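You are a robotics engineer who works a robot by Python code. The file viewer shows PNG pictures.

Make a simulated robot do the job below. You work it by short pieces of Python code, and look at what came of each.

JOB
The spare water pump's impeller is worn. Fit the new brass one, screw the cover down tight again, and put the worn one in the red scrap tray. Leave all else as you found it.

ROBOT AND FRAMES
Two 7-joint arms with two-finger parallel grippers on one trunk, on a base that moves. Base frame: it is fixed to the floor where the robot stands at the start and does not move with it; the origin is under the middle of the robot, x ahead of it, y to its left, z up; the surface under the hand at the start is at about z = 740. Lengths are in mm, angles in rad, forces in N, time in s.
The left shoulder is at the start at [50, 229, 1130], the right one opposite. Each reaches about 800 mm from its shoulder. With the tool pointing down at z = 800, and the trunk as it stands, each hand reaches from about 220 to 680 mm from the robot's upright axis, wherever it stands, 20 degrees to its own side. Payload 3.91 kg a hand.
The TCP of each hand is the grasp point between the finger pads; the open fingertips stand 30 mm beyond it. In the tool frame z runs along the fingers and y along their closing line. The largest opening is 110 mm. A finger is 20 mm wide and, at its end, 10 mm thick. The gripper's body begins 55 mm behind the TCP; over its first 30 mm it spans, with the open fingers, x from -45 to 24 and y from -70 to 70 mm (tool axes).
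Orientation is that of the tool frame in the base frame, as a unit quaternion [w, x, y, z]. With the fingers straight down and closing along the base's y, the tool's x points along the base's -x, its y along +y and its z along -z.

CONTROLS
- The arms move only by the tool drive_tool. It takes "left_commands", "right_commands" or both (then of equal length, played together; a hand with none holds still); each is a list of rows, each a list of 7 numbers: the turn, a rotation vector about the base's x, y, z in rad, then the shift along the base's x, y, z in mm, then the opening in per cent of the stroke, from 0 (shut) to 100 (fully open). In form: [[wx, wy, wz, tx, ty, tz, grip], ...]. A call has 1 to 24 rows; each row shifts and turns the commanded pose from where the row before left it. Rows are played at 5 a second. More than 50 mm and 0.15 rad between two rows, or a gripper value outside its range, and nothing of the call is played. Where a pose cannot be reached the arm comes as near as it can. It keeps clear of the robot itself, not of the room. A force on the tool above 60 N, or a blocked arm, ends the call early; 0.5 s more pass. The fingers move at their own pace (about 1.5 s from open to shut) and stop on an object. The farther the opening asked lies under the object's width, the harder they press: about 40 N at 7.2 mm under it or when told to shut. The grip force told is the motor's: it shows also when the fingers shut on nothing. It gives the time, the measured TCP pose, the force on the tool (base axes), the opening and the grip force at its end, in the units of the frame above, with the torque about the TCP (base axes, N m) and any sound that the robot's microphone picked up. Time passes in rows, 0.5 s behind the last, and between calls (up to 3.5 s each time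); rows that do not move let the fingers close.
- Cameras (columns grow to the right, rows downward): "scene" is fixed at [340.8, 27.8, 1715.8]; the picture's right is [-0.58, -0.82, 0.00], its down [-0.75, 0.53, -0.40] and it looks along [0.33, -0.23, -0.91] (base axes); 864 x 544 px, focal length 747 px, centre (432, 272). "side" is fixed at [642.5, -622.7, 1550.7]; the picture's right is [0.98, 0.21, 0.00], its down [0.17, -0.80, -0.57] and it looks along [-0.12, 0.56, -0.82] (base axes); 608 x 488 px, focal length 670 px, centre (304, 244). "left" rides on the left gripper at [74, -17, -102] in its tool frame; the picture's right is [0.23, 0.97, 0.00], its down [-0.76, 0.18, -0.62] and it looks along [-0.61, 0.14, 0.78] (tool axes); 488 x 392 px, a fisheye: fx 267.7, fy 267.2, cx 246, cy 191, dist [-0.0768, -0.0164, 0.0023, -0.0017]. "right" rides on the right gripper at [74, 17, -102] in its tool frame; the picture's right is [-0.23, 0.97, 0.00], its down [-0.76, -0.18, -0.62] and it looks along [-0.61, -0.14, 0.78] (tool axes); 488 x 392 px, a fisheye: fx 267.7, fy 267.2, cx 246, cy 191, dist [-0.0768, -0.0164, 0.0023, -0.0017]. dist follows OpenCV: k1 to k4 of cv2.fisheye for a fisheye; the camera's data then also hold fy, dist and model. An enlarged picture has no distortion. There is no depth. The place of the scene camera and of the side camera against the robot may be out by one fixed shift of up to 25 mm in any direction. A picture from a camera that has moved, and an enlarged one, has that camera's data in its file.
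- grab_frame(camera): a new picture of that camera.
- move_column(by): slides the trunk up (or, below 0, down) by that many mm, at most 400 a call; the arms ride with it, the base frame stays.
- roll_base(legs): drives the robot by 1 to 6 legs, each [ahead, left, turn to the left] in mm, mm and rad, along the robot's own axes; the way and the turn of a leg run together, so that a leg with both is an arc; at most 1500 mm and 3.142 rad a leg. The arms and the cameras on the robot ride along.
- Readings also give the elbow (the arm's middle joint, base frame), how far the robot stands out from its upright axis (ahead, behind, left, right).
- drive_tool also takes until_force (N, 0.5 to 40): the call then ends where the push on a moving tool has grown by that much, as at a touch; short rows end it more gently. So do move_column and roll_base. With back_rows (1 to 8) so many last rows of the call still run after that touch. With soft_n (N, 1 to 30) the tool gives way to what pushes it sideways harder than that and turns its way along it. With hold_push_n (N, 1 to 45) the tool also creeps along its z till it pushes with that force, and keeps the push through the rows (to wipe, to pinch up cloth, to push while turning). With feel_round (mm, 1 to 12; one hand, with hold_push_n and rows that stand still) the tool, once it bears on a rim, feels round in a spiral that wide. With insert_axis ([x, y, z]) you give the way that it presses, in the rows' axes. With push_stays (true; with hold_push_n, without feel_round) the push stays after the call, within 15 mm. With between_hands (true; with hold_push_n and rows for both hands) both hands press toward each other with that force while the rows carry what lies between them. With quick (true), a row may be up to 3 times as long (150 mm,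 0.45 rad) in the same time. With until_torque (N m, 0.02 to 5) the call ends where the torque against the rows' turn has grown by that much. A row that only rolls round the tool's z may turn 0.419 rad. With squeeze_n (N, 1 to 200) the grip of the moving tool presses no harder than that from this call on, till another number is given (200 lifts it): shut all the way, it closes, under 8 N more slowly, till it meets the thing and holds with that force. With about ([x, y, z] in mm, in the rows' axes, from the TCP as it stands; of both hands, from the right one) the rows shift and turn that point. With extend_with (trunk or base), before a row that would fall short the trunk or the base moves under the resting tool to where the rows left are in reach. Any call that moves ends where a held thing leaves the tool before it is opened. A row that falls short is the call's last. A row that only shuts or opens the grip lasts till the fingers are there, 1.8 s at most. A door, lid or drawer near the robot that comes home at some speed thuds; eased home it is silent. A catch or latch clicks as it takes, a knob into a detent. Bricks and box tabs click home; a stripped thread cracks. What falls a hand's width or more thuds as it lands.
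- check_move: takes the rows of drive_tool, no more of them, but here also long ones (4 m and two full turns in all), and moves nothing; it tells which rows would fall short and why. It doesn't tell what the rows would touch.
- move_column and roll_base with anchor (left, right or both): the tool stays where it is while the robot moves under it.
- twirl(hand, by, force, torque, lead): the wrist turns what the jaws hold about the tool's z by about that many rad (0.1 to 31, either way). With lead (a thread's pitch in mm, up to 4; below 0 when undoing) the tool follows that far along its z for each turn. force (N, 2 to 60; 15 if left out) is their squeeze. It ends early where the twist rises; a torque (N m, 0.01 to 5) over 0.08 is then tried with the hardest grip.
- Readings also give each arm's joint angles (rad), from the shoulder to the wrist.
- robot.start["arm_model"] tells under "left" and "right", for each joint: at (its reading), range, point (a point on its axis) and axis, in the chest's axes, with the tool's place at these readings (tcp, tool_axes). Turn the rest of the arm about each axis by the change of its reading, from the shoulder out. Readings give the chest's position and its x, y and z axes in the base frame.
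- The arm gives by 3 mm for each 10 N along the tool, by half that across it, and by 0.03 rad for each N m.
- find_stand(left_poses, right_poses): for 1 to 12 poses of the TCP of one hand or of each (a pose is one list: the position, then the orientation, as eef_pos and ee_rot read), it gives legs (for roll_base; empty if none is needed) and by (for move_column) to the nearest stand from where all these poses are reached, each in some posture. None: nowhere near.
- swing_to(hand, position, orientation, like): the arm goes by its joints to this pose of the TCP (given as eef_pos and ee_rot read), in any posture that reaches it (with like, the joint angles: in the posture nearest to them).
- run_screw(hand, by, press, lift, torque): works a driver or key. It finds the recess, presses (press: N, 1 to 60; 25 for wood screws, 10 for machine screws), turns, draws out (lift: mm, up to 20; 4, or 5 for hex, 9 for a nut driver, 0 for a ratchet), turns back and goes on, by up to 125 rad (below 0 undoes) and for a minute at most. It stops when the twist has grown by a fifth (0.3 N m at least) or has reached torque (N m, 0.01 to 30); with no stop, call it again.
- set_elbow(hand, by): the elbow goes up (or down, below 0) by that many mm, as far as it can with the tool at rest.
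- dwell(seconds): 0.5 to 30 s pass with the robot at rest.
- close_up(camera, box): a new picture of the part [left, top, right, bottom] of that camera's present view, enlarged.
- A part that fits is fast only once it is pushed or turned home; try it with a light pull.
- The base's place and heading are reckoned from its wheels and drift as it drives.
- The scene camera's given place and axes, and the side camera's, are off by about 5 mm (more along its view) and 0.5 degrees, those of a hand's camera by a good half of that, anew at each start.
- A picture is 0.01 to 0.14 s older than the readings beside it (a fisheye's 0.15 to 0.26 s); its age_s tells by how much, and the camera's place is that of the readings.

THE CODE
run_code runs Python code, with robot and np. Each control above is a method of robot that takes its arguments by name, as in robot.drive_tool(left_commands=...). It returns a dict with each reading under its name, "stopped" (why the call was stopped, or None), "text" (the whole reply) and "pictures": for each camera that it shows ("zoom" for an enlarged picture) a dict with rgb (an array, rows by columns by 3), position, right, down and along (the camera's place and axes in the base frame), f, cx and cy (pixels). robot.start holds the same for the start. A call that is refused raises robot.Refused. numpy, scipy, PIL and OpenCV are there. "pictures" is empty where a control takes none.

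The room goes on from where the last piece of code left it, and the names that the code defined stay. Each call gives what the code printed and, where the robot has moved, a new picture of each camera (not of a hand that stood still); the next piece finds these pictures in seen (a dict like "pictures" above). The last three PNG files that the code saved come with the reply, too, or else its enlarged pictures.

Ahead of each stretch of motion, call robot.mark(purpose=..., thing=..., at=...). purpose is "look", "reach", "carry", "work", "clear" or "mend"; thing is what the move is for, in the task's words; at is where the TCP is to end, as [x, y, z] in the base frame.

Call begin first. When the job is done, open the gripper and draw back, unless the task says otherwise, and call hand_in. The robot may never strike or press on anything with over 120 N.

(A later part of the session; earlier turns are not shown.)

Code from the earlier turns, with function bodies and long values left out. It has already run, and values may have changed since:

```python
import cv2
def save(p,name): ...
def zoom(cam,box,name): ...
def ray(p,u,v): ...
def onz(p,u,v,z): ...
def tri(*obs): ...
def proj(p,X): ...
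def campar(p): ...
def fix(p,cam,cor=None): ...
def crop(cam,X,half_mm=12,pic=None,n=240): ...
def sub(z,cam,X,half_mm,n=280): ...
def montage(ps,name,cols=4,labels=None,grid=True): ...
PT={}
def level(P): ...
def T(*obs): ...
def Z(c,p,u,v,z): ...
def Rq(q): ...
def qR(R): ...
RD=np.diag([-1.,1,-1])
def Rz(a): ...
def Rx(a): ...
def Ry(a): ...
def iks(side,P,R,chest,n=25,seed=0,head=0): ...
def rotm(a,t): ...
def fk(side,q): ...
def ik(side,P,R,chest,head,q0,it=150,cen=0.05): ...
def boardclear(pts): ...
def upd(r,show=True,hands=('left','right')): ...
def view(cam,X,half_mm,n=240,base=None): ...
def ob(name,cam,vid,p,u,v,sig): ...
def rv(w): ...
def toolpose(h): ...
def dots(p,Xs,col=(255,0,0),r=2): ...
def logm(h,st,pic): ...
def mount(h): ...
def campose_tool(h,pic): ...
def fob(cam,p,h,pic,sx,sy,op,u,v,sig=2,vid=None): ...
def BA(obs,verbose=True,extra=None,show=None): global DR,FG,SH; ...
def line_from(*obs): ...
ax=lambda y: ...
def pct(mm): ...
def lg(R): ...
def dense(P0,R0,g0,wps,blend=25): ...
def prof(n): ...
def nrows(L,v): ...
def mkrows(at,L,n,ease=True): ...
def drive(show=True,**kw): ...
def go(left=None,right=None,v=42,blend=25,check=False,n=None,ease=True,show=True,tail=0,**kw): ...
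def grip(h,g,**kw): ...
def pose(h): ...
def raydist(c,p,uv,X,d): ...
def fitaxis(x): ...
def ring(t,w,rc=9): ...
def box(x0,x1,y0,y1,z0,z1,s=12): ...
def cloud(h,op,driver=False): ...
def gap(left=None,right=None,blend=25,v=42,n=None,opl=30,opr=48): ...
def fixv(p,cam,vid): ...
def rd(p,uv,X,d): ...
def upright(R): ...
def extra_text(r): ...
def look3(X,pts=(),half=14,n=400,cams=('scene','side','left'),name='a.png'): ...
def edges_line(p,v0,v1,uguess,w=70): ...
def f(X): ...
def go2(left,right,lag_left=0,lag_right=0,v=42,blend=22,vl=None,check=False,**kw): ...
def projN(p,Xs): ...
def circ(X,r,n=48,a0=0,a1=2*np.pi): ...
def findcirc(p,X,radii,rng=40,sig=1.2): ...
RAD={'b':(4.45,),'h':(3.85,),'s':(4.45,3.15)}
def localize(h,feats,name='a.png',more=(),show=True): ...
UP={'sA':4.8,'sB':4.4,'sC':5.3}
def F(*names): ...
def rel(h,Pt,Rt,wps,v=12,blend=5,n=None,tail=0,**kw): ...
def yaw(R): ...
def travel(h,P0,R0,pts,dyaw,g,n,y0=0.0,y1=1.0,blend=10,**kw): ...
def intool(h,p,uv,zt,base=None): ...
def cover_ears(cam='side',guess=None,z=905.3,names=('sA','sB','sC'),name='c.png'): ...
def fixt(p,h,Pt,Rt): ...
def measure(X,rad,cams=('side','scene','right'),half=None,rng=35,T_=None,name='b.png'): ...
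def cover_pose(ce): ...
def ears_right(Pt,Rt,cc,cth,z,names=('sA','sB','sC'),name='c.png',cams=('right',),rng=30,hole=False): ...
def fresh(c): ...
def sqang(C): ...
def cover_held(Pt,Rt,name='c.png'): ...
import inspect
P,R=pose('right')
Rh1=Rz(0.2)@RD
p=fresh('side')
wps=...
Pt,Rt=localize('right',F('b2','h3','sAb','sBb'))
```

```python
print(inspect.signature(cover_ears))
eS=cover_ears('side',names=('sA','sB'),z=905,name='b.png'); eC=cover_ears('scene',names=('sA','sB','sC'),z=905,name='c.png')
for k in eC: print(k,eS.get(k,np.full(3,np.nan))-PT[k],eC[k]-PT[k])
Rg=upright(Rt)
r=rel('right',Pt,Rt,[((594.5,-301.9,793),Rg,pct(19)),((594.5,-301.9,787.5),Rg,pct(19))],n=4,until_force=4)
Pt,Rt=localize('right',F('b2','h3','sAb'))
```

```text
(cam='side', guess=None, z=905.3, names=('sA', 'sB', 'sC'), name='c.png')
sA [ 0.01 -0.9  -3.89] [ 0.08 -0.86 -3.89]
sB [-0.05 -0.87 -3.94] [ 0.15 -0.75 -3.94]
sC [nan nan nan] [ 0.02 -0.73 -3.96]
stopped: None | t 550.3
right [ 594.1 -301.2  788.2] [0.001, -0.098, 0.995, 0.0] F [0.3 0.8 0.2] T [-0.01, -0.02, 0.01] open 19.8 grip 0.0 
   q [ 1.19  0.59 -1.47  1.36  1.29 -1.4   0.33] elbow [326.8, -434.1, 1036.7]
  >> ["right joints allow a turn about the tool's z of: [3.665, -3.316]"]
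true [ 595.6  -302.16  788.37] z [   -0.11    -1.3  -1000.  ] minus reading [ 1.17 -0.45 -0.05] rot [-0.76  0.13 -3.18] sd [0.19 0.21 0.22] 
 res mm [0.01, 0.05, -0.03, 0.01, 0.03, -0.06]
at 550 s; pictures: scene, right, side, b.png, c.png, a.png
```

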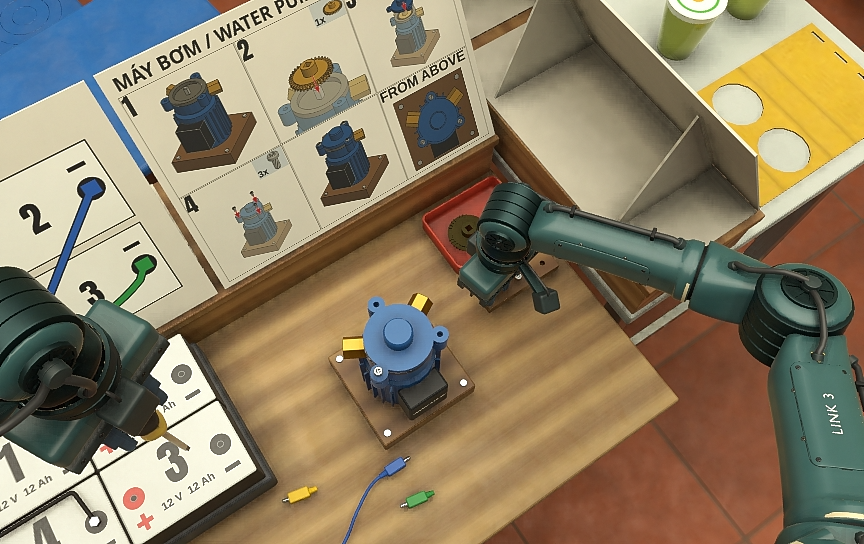

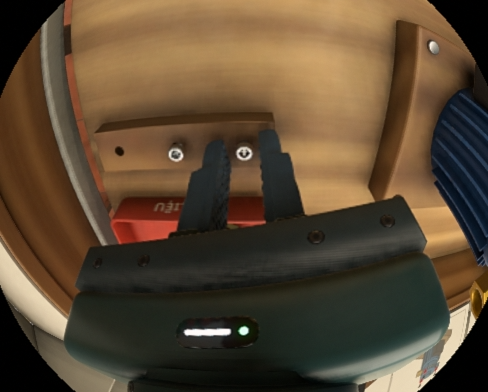

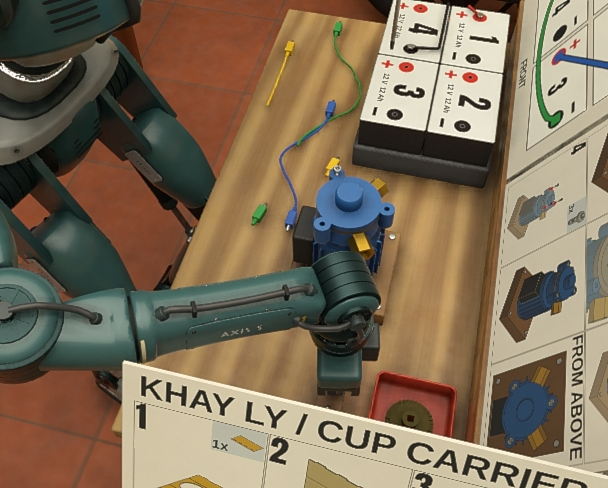

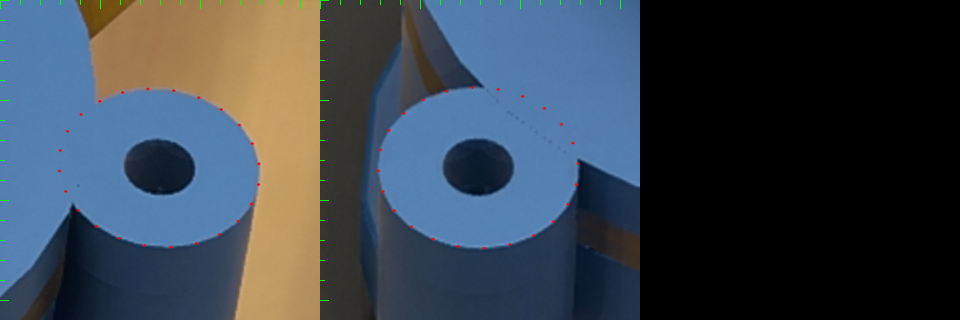

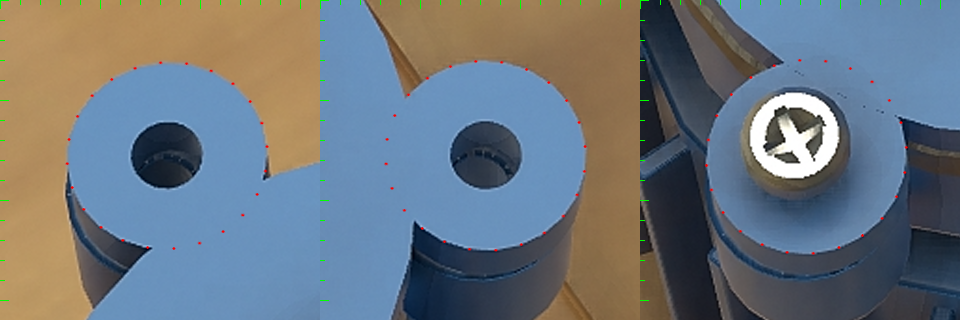

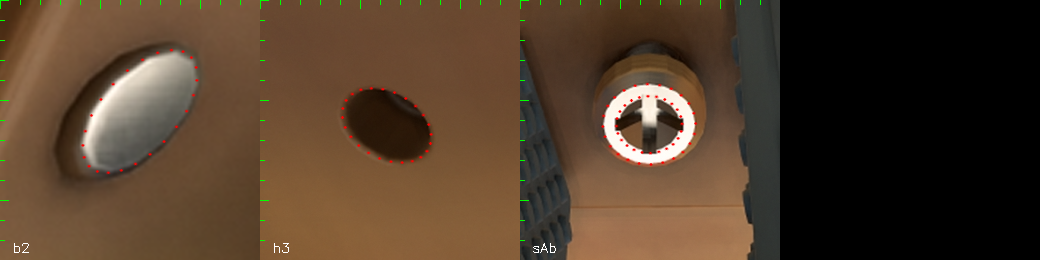

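```python
r=drive(right_commands=[[0,0,0,-0.9,0.2,-0.8,pct(19)],[0,0,0,0,0,0,0]],squeeze_n=18)
p=view('right',PT['sAb'],14,n=360,base=fresh('right')); uv,q=findcirc(p,PT['sAb'],RAD['s']); montage([q],'a.png',cols=1)
print(intool('right',p,uv,23.7))
```

```text
stopped: None | t 551.2
right [ 594.2 -300.5  787.8] [0.001, -0.098, 0.995, 0.0] F [0.  0.3 0. ] T [0.01, -0.01, 0.03] open 10.1 grip 11.4 
   q [ 1.19  0.6  -1.47  1.36  1.29 -1.4   0.33] elbow [329.3, -430.2, 1039.0]
  >> ["right joints allow a turn about the tool's z of: [3.665, -3.316]"]
[ 0.2   0.42 23.7 ]
at 551 s; pictures: scene, right, side, a.png
```

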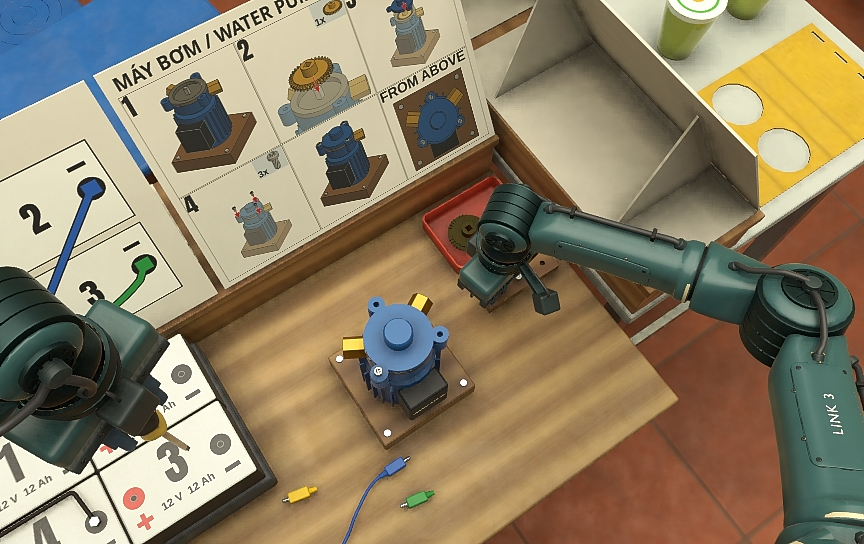

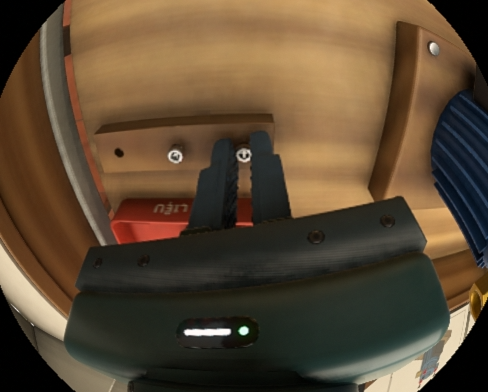

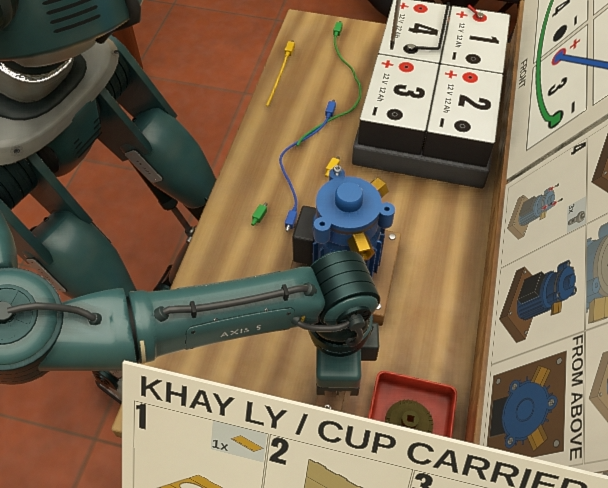

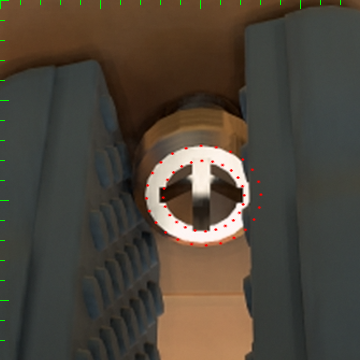

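```python
EAR={k:np.array([*(eC[k][:2]+eS.get(k,eC[k])[:2])/2,905.]) for k in eC}
robot.mark(purpose='carry',thing='cover screw',at=[620.9,-134.8,938.])
P,R=pose('right')
Ra=Rz(0.05)@RD
wps=[(P+[0,0,45],R,0),((597,-296,962),Ra,0),((619,-160,964),Ra,0),((620.5,-134.8,951),Ra,0)]
at,L=dense(P+[0,0,12],R,0,wps,35); rows=[[0,0,0,0,0,4,0],[0,0,0,0,0,8,0]]+mkrows(at,L,13)
r=drive(right_commands=rows)
Pt,Rt=localize('right',F('b2','b3','h3','sC'))
```

```text
stopped: None | t 554.6
right [ 618.4 -134.6  950. ] [-0.001, -0.027, 1.0, 0.0] F [ 0.3  0.  -0.4] T [0.0, 0.0, -0.01] open 9.6 grip 22.5 
   q [ 1.48  0.24 -1.4   1.35  1.45 -1.7   0.8 ] elbow [408.1, -348.6, 1105.8]
  >> ["right joints allow a turn about the tool's z of: [2.269, -3.665]"]
true [ 620.55 -133.65  946.74] z [ -12.11  -19.67 -999.73] minus reading [ 0.95  1.38 -4.49] rot [-17.    10.53   2.22] sd [0.38 0.84 2.45] 
 res mm [0.3, 0.01, -1.48, -0.16, -0.03, -0.0, 0.15, 0.11]
at 555 s; pictures: scene, right, side, a.png
```

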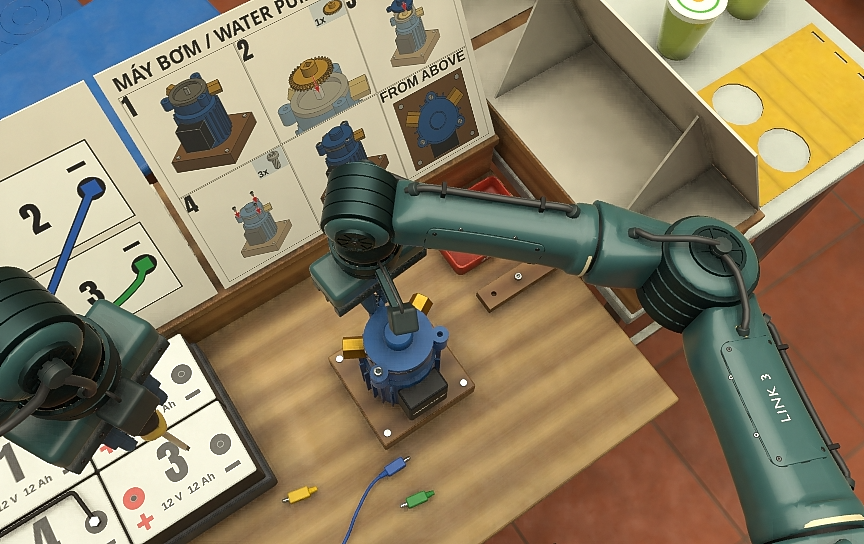

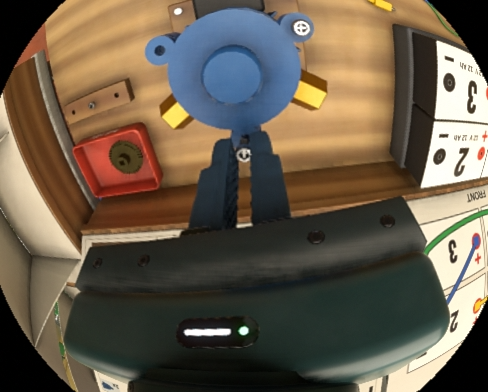

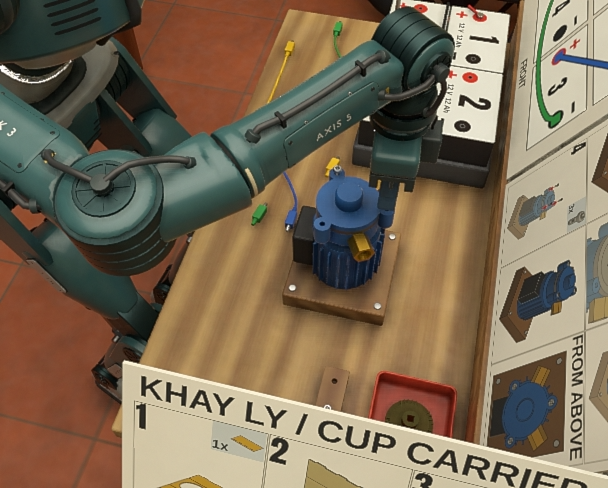

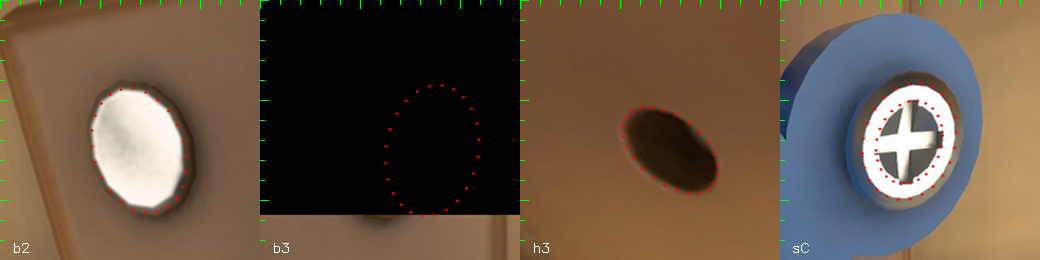

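```python
KN=np.mean([EAR[k] for k in EAR],0); KN[2]=923.4
feats=F('b2','h1','h3')+[('eB',EAR['sB'],(10.,3.5)),('eC',EAR['sC'],(10.,)),('knob',KN,(17.,))]
Pt,Rt=localize('right',feats)
base=fresh('right')
Hd=Pt+Rt@[0,0,23.7]
p=view('right',(Hd+EAR['sA'])/2,20,n=500,base=base)
g=fixt(p,'right',Pt,Rt)
im=p['rgb'].copy()
for X in circ(EAR['sA'],3.5)[::2].tolist()+circ(EAR['sA'],10)[::2].tolist():
    u,v=proj(g,X); cv2.circle(im,(int(u*16),int(v*16)),20,(255,0,0),-1,cv2.LINE_AA,4)
q=dict(p); q['rgb']=im
V=[q]+[dots(view(c,EAR['sA']+[0,0,8],20,n=500,base=fresh(c)),[EAR['sA']]) for c in('scene','side')]
montage(V,'b.png',cols=3)
p2=view('right',Hd,14,n=360,base=base); uv,q2=findcirc(p2,Hd,RAD['s']); print(intool('right',p2,uv,23.7))
```

```text
true [ 619.89 -135.59  952.93] z [  -4.38   -2.82 -999.99] minus reading [ 0.29 -0.56  1.7 ] rot [-0.16  2.77 -2.24] sd [0.2  0.22 0.58] 
 res mm [-0.12, 0.07, -0.06, -0.02, 0.05, -0.02, 0.31, -0.26, 0.11, -0.14, -0.3, 2.0]
[ 0.23  0.51 23.7 ]
at 555 s; pictures: a.png, b.png
```

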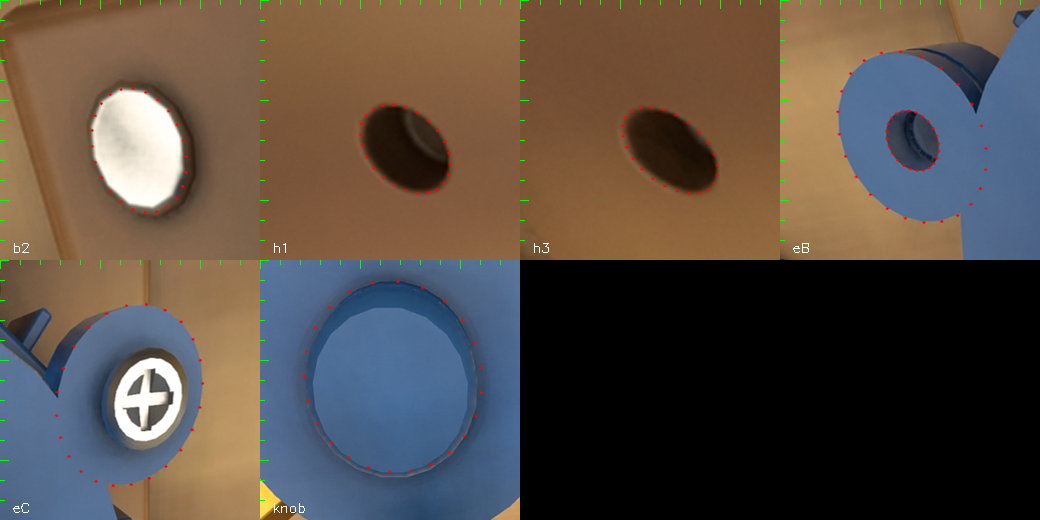

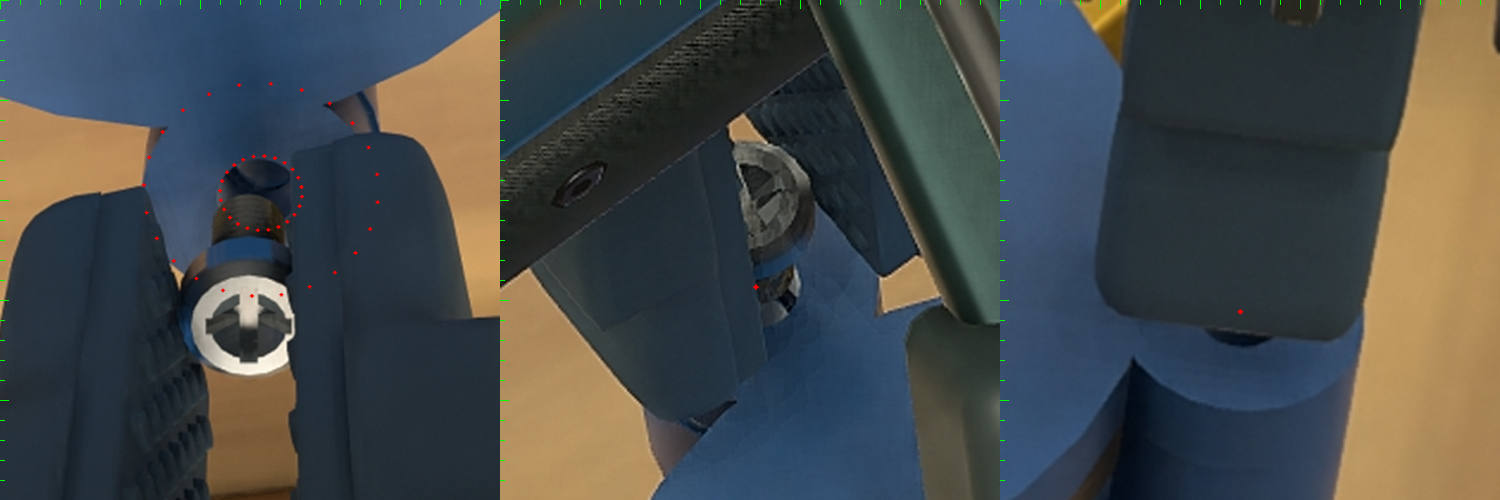

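```python
def tipfit(Pt,Rt,ear,name='b.png',zt=39.7,hxy=None):
    base=fresh('right'); Hd=Pt+Rt@[0,0,23.7]
    p2=view('right',Hd,14,n=360,base=base); uv,q2=findcirc(p2,Hd,RAD['s']); h=intool('right',p2,uv,23.7)
    X=Pt+Rt@[0,0,(zt+ (Pt[2]-905))/2]
    p=view('right',X,11,n=600,base=base); g=fixt(p,'right',Pt,Rt); im=p['rgb'].copy()
    def dr(Xs,col):
        for X in Xs:
            u,v=proj(g,X); cv2.circle(im,(int(u*16),int(v*16)),20,col,-1,cv2.LINE_AA,4)
    dr(circ(ear,3.5)[::2],(255,0,0)); dr(circ(ear,10)[::2],(255,0,0))
    tp=Pt+Rt@[h[0],h[1],zt]; dr(circ(tp,2.9)[::2],(0,255,0))
    q=dict(p); q['rgb']=im; montage([q],name,cols=1)
    print('head in tool',h,'tip',tp,'ear-tip',ear-tp,'px/mm',600/22)
    return h,tp,p,g
feats=F('b2','h1','h3')+[('eB',EAR['sB'],(10.,3.5)),('eC',EAR['sC'],(10.,))]
Pt,Rt=localize('right',feats,more=[(p,EAR['sA'],np.array([258.,194.5]))])
h,tp,pp,gg=tipfit(Pt,Rt,EAR['sA'])
```

```text
true [ 619.81 -135.34  952.62] z [  -4.06   -4.23 -999.98] minus reading [ 0.21 -0.31  1.38] rot [-1.58  2.44 -2.09] sd [0.16 0.15 0.37] 
 res mm [-0.17, 0.06, -0.07, -0.01, 0.09, -0.06, 0.09, -0.12, 0.01, 0.0, 0.05, 0.12]
head in tool [ 0.24  0.52 23.7 ] tip [ 619.38 -134.99  912.92] ear-tip [ 1.52  0.14 -7.92] px/mm 27.272727272727273
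at 555 s; pictures: a.png, b.png
```

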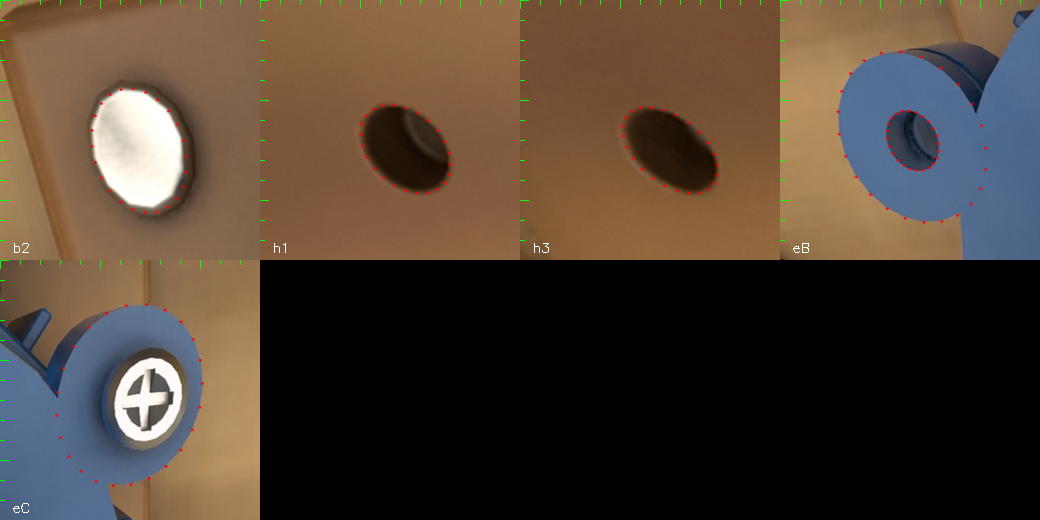

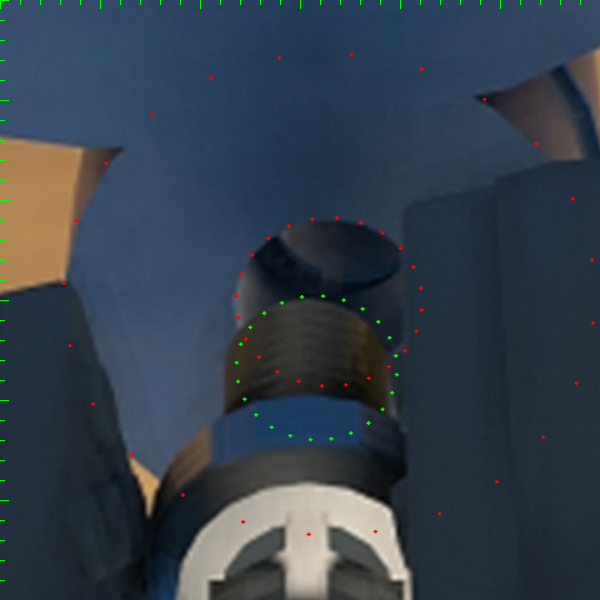

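```python
r=drive(right_commands=[[0,0,0,1.2,0.5,-3.0,0],[0,0,0,0.3,0.1,-3.0,0]],until_force=2.5)
Pt,Rt=localize('right',feats)
h,tp,pp,gg=tipfit(Pt,Rt,EAR['sA'])
```

```text
stopped: None | t 555.4
right [ 620.5 -133.6  945.5] [0.0, -0.027, 1.0, 0.0] F [0.5 0.5 0.3] T [0.0, 0.0, 0.0] open 9.6 grip 22.6 
   q [ 1.47  0.23 -1.4   1.35  1.44 -1.69  0.8 ] elbow [409.1, -342.8, 1103.0]
  >> ["right joints allow a turn about the tool's z of: [2.269, -3.665]"]
true [ 620.92 -133.44  946.07] z [  -2.61   -3.46 -999.99] minus reading [0.61 0.34 0.62] rot [-2.04  0.36 -1.84] sd [0.15 0.18 0.48] 
 res mm [-0.14, 0.06, -0.03, 0.04, 0.05, -0.07, 0.01, -0.07, 0.12, 0.06]
head in tool [ 0.26  0.54 23.7 ] tip [ 620.53 -133.06  906.37] ear-tip [ 0.38 -1.79 -1.37] px/mm 27.272727272727273
at 555 s; pictures: scene, right, side, a.png, b.png
```

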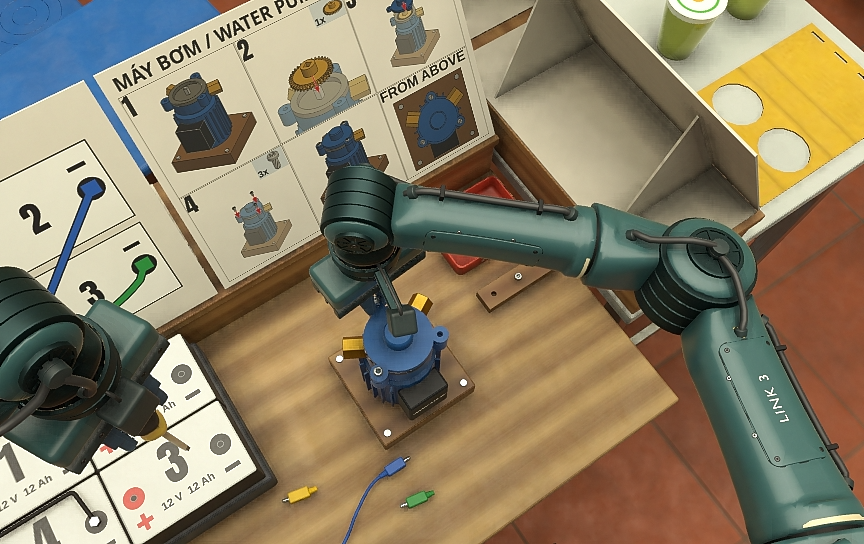

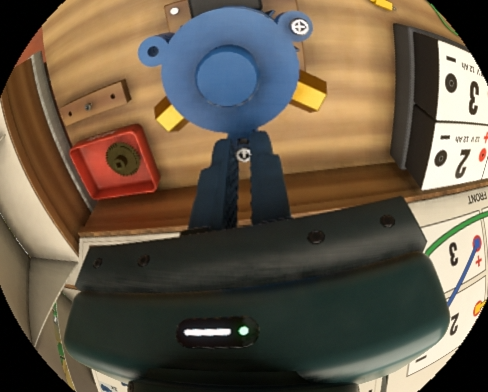

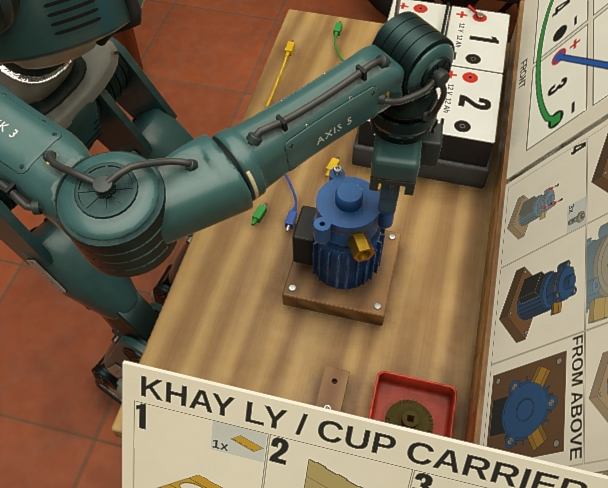

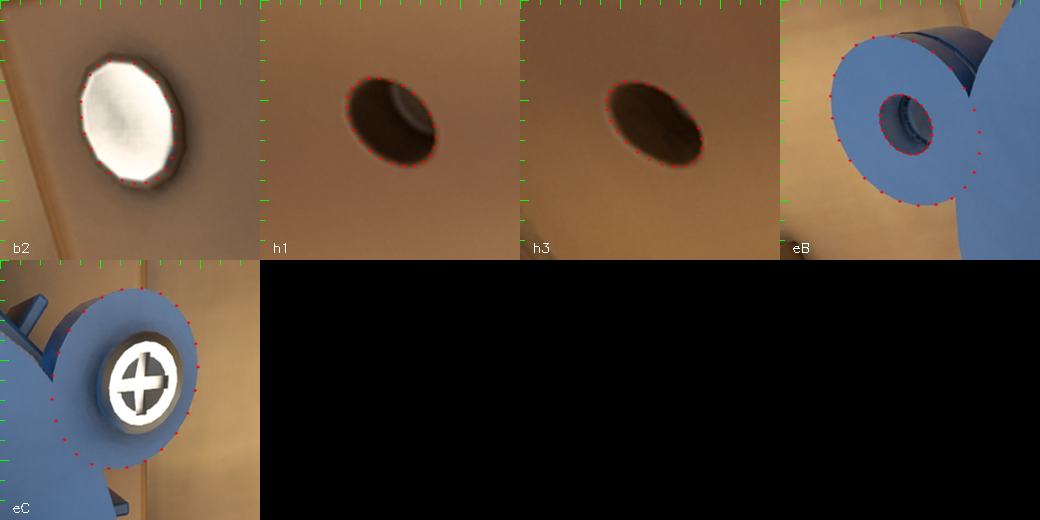

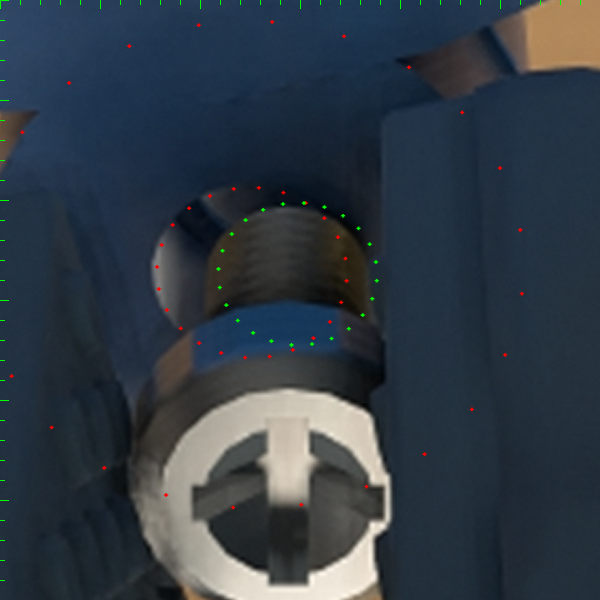

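```python
r=drive(right_commands=[[0,0,0,0.3,-1.2,0,0],[0,0,0,0,0,-1.5,0],[0,0,0,0,0,-2,0],[0,0,0,0,0,-2,0],[0,0,0,0,0,-2,0],[0,0,0,0,0,-1.5,0]],until_force=2.5)
Pt,Rt=localize('right',feats)
h,tp,pp,gg=tipfit(Pt,Rt,EAR['sA'])
```

```text
stopped: stopped in row 6 (right hand): the force on the tool changed by as much as was asked; the commanded pose now lies on the row's line, as far along as the tool got | t 557.2
right [ 620.8 -133.9  938.2] [0.0, -0.027, 1.0, 0.001] F [1. 3. 0.] T [0.05, -0.06, -0.02] open 9.6 grip 23.2 
   q [ 1.46  0.24 -1.41  1.35  1.43 -1.68  0.8 ] elbow [410.2, -345.0, 1097.3]
  >> ["right joints allow a turn about the tool's z of: [2.269, -3.665]", "stopped in row 6 (right hand): the force on the tool changed by as much as was asked; the commanded pose now lies on the row's line, as far along as the tool got"]
true [ 621.1  -134.15  938.13] z [   -1.87    -0.78 -1000.  ] minus reading [ 0.24  0.19 -0.01] rot [-2.96  1.29 -2.06] sd [0.15 0.18 0.46] 
 res mm [-0.14, 0.04, -0.07, 0.02, 0.07, -0.04, 0.04, -0.1, 0.1, 0.08]
head in tool [ 0.26  0.52 23.7 ] tip [ 620.74 -133.68  898.43] ear-tip [ 0.17 -1.17  6.57] px/mm 27.272727272727273
at 557 s; pictures: scene, right, side, a.png, b.png
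```

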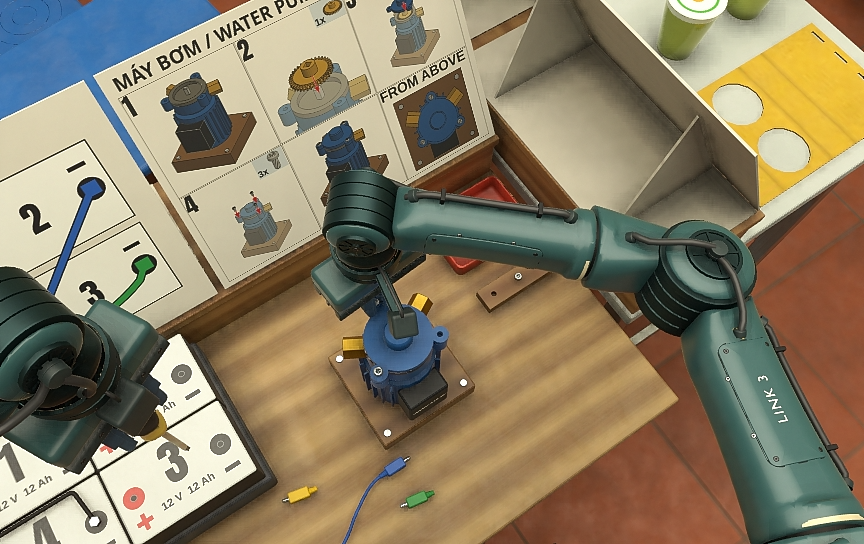

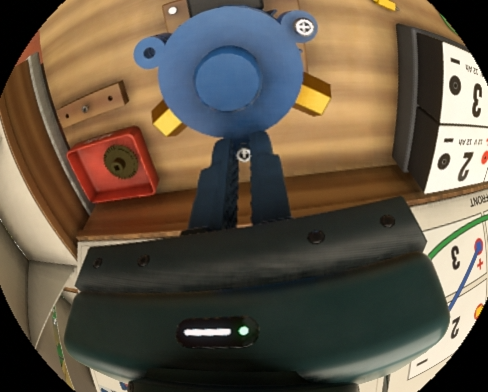

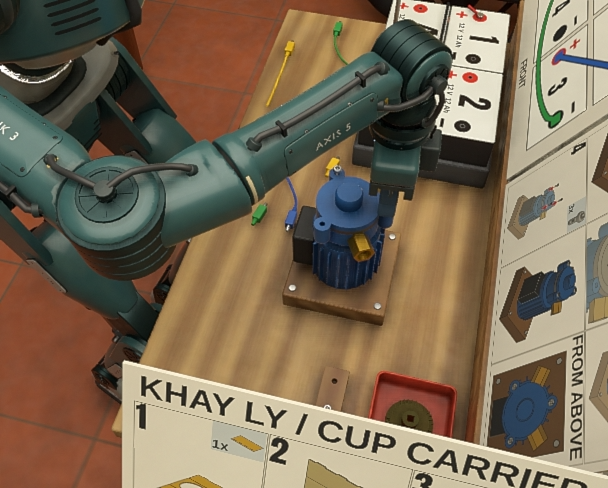

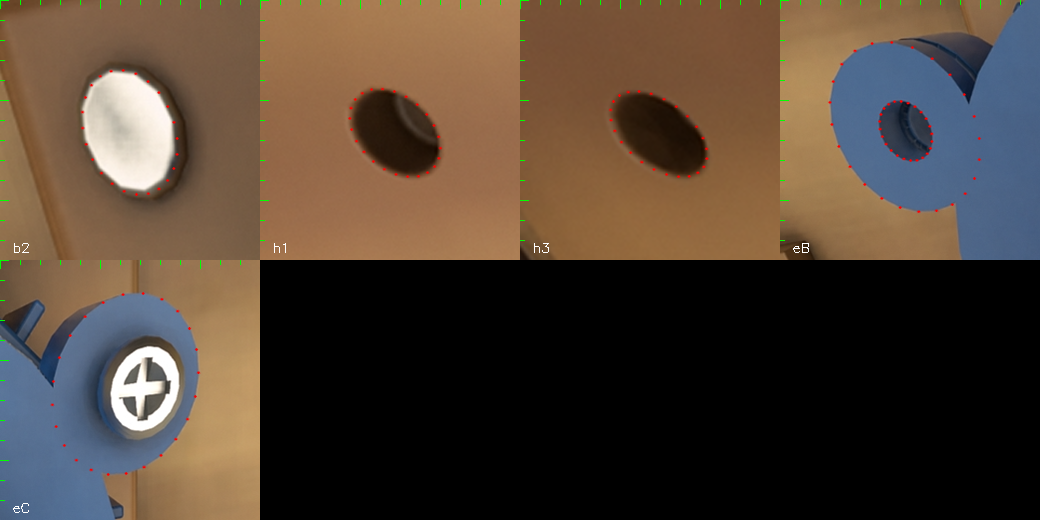

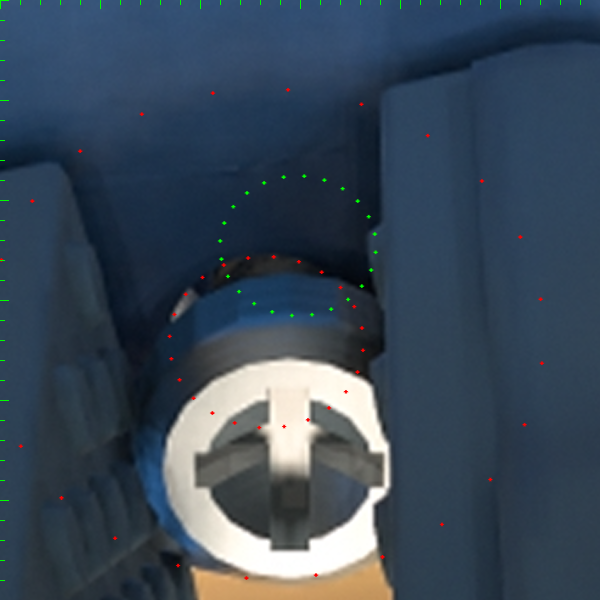

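```python
P,R=pose('right')
robot.mark(purpose='clear',thing='cover screw',at=[float(P[0]),float(P[1]),968.])
r=grip('right',pct(19))
robot.mark(purpose='reach',thing='cover screw',at=[593.3,-343.,787.5])
P,R=pose('right')
Rh2=Rz(0.0)@RD
wps=[(P+[0,0,34],R,pct(19)),((594,-335,965),Rh2,pct(19)),((593.3,-343,900),Rh2,pct(19)),((593.3,-343,803),Rh2,pct(19))]
r=go(right=wps,blend=20,n=14)
Pt,Rt=localize('right',F('b2','h1','h3'))
obs,ims=measure(PT['sBb']+[0,1,0],RAD['s'],cams=('right',),T_=(Pt,Rt)); sB=onz(*obs[0],763.9); print('screw B',sB)
o,im2=measure(PT['sA']+[0,0,5.35],RAD['s'],cams=('side','scene')); print('screw A',tri(*o)[0]-PT['sA'],tri(*o)[1])
montage(ims+im2,'b.png',cols=3)
```

```text
stopped: None | t 557.8
right [ 621.7 -135.   938.6] [0.0, -0.027, 1.0, 0.001] F [1.  0.2 0.5] T [-0.02, -0.01, -0.02] open 18.8 grip 0.0 
   q [ 1.46  0.24 -1.41  1.35  1.43 -1.68  0.79] elbow [407.5, -346.4, 1097.6]
  >> ["right joints allow a turn about the tool's z of: [2.269, -3.665]"]
stopped: None | t 561.1
right [ 593.  -343.8  800.9] [0.0, 0.003, 1.0, -0.001] F [-0.5 -0.2 -0.3] T [0.01, 0.0, 0.02] open 18.8 grip 0.1 
   q [ 1.2   0.67 -1.43  1.35  1.31 -1.42  0.43] elbow [313.9, -449.7, 1037.8]
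  >> ["right joints allow a turn about the tool's z of: [2.618, -3.316]"]
true [ 592.71 -345.13  801.35] z [   -0.74    -0.81 -1000.  ] minus reading [-0.18 -0.45  0.44] rot [ 1.09 -0.   -0.05] sd [0.28 0.25 0.32] 
 res mm [-0.0, -0.01, -0.0, 0.05, 0.01, -0.03]
screw B [ 593.13 -342.67  763.9 ]
screw A [ 0.1  -0.04  5.08] [0.04 0.04]
at 561 s; pictures: scene, right, side, a.png, b.png
```

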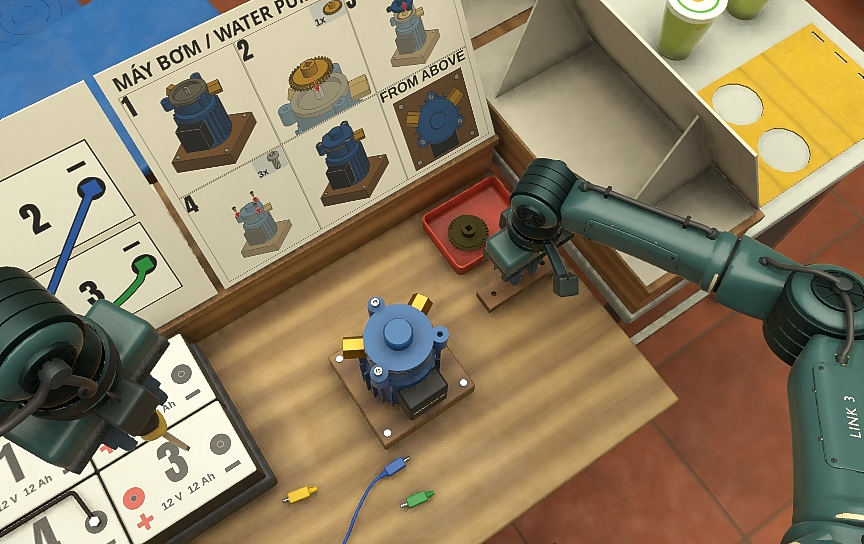

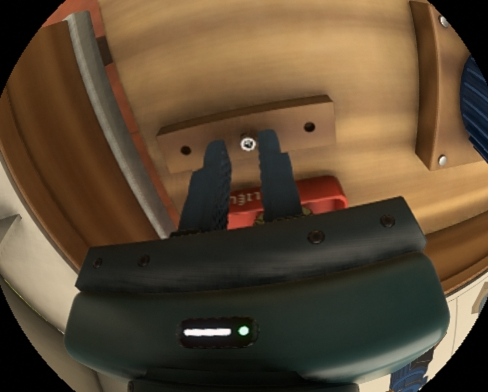

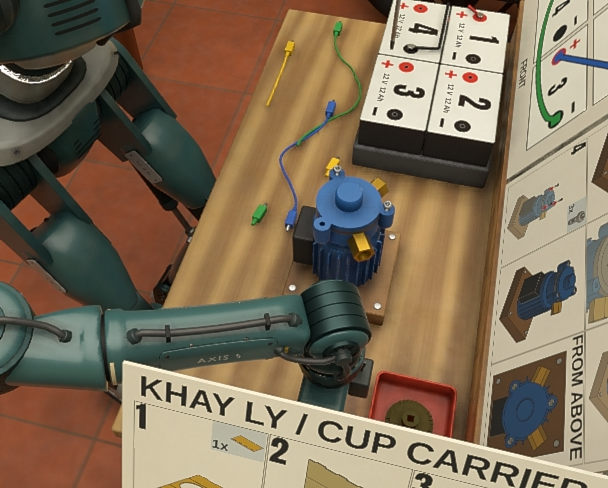

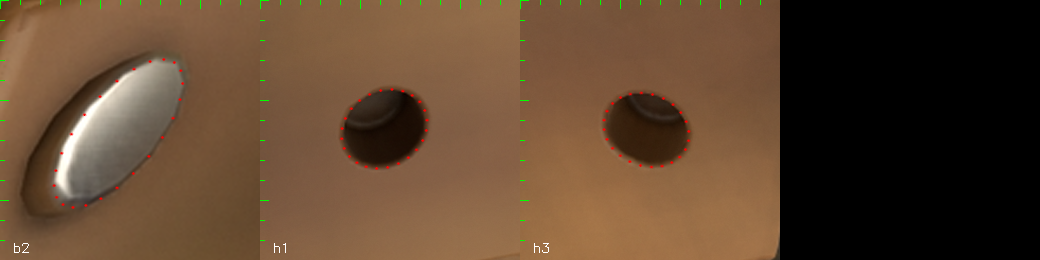

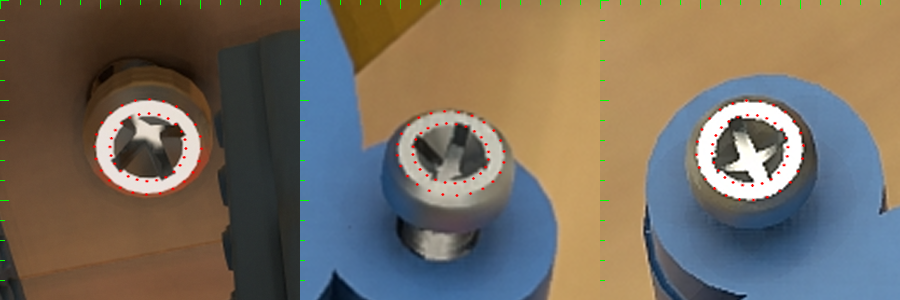

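```python
Rg=upright(Rt)
r=rel('right',Pt,Rt,[((593.2,-343.8,794),Rg,pct(19)),((593.2,-343.8,787.3),Rg,pct(19))],n=4,until_force=4)
if not r['stopped']:
    r=grip('right',0,squeeze_n=18)
Pt,Rt=localize('right',F('b2','h1','h3'))
p=view('right',PT['sBb'],14,n=500,base=fresh('right')); uv,q=findcirc(p,PT['sBb'],RAD['s']); montage([q],'b.png',cols=1)
print(intool('right',p,uv,23.7))
```

```text
stopped: None | t 562.2
right [ 594.3 -341.9  787.8] [0.0, 0.003, 1.0, -0.001] F [ 0.3 -0.2 -0.4] T [0.0, -0.02, -0.01] open 18.8 grip 0.0 
   q [ 1.18  0.65 -1.43  1.32  1.29 -1.4   0.43] elbow [318.2, -447.4, 1035.7]
  >> ["right joints allow a turn about the tool's z of: [2.618, -3.316]"]
stopped: None | t 563.2
right [ 594.3 -341.9  787.7] [0.0, 0.003, 1.0, -0.001] F [-0.4 -0.2  0.9] T [0.02, -0.03, 0.03] open 10.0 grip 17.0 
   q [ 1.18  0.65 -1.43  1.32  1.29 -1.4   0.43] elbow [318.2, -447.4, 1035.7]
  >> ["right joints allow a turn about the tool's z of: [2.618, -3.316]"]
true [ 594.54 -343.04  786.72] z [   -0.49    -1.7  -1000.  ] minus reading [ 0.49 -0.89 -0.84] rot [-0.45 -0.13 -2.42] sd [0.24 0.21 0.3 ] 
 res mm [0.0, 0.02, 0.01, -0.01, -0.02, -0.01]
[ 0.75  0.25 23.7 ]
at 563 s; pictures: scene, right, side, a.png, b.png
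```

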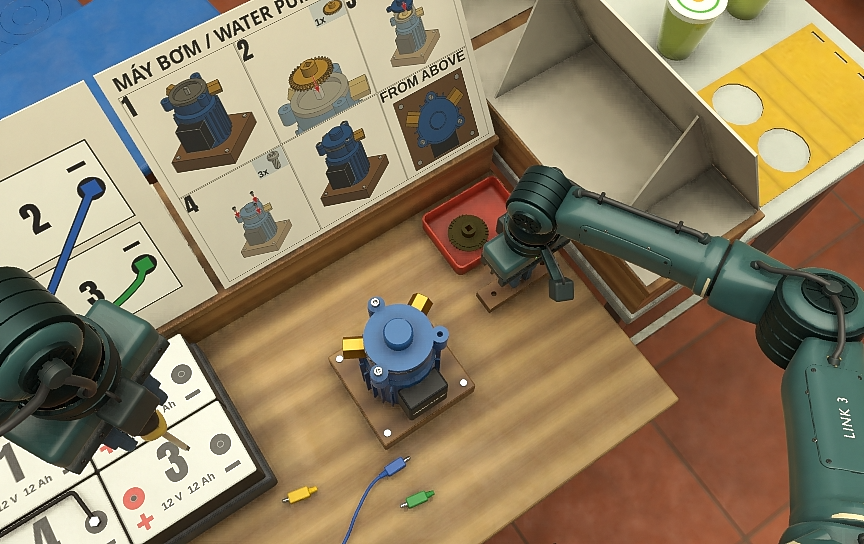

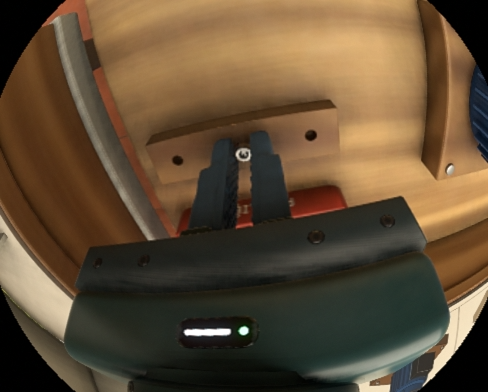

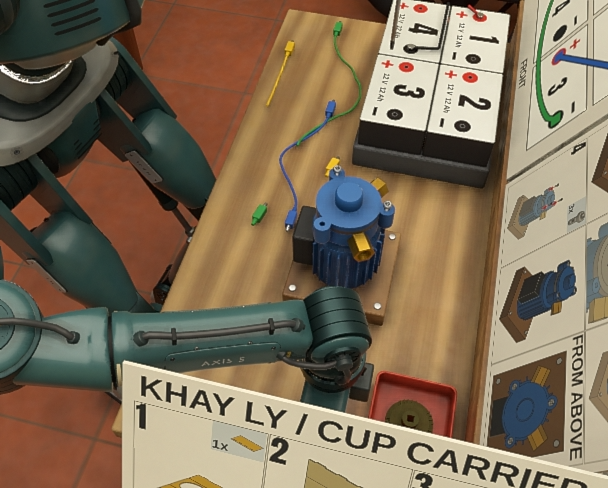

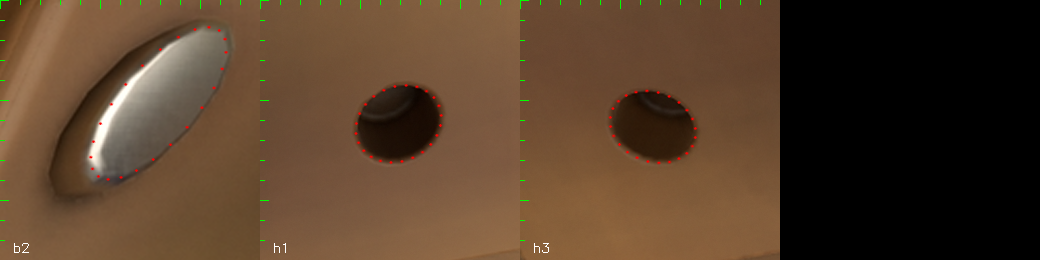

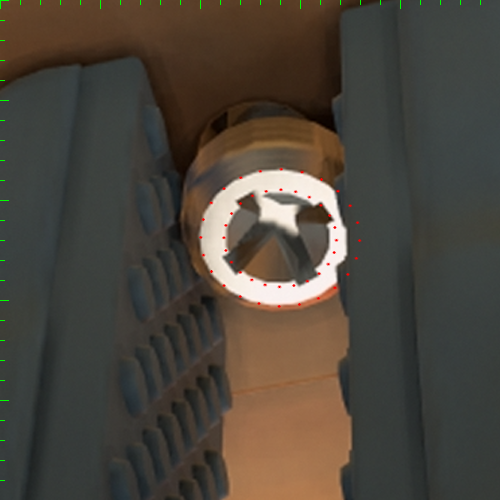

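```python
robot.mark(purpose='carry',thing='cover screw',at=[549.2,-173.5,937.])
P,R=pose('right')
Rb=Rz(-0.1)@RD
wps=[(P+[0,0,85],R,0),((586,-320,962),R,0),((553,-195,963),Rb,0),((550,-173.5,949.5),Rb,0)]
at,L=dense(P+[0,-0.5,12],R,0,wps,35); rows=[[0,0,0,0,-0.5,4,0],[0,0,0,0,0,8,0]]+mkrows(at,L,13)
r=drive(right_commands=rows)
UP['sA']=5.2
feats=F('b2','b3','h1','h3','sA')+[('eC',EAR['sC'],(10.,))]
Pt,Rt=localize('right',feats)
```

```text
stopped: None | t 566.6
right [ 549.9 -173.5  947.8] [0.003, 0.051, 0.999, -0.001] F [-0.8  0.2  0. ] T [-0.03, 0.0, -0.01] open 10.0 grip 17.8 
   q [ 1.42  0.48 -1.36  1.74  1.46 -1.72  1.09] elbow [368.0, -412.6, 1093.9]
  >> ["right joints allow a turn about the tool's z of: [1.92, -4.014]"]
true [ 549.92 -175.61  948.66] z [   1.49   -4.79 -999.99] minus reading [-0.43 -2.21  0.83] rot [-2.91  2.14 -1.18] sd [0.34 0.22 0.25] 
 res mm [-0.2, -0.01, 0.02, 0.08, -0.21, 0.01, 0.19, -0.04, -0.04, -0.04, 0.2, 0.01]
at 567 s; pictures: scene, right, side, a.png
```

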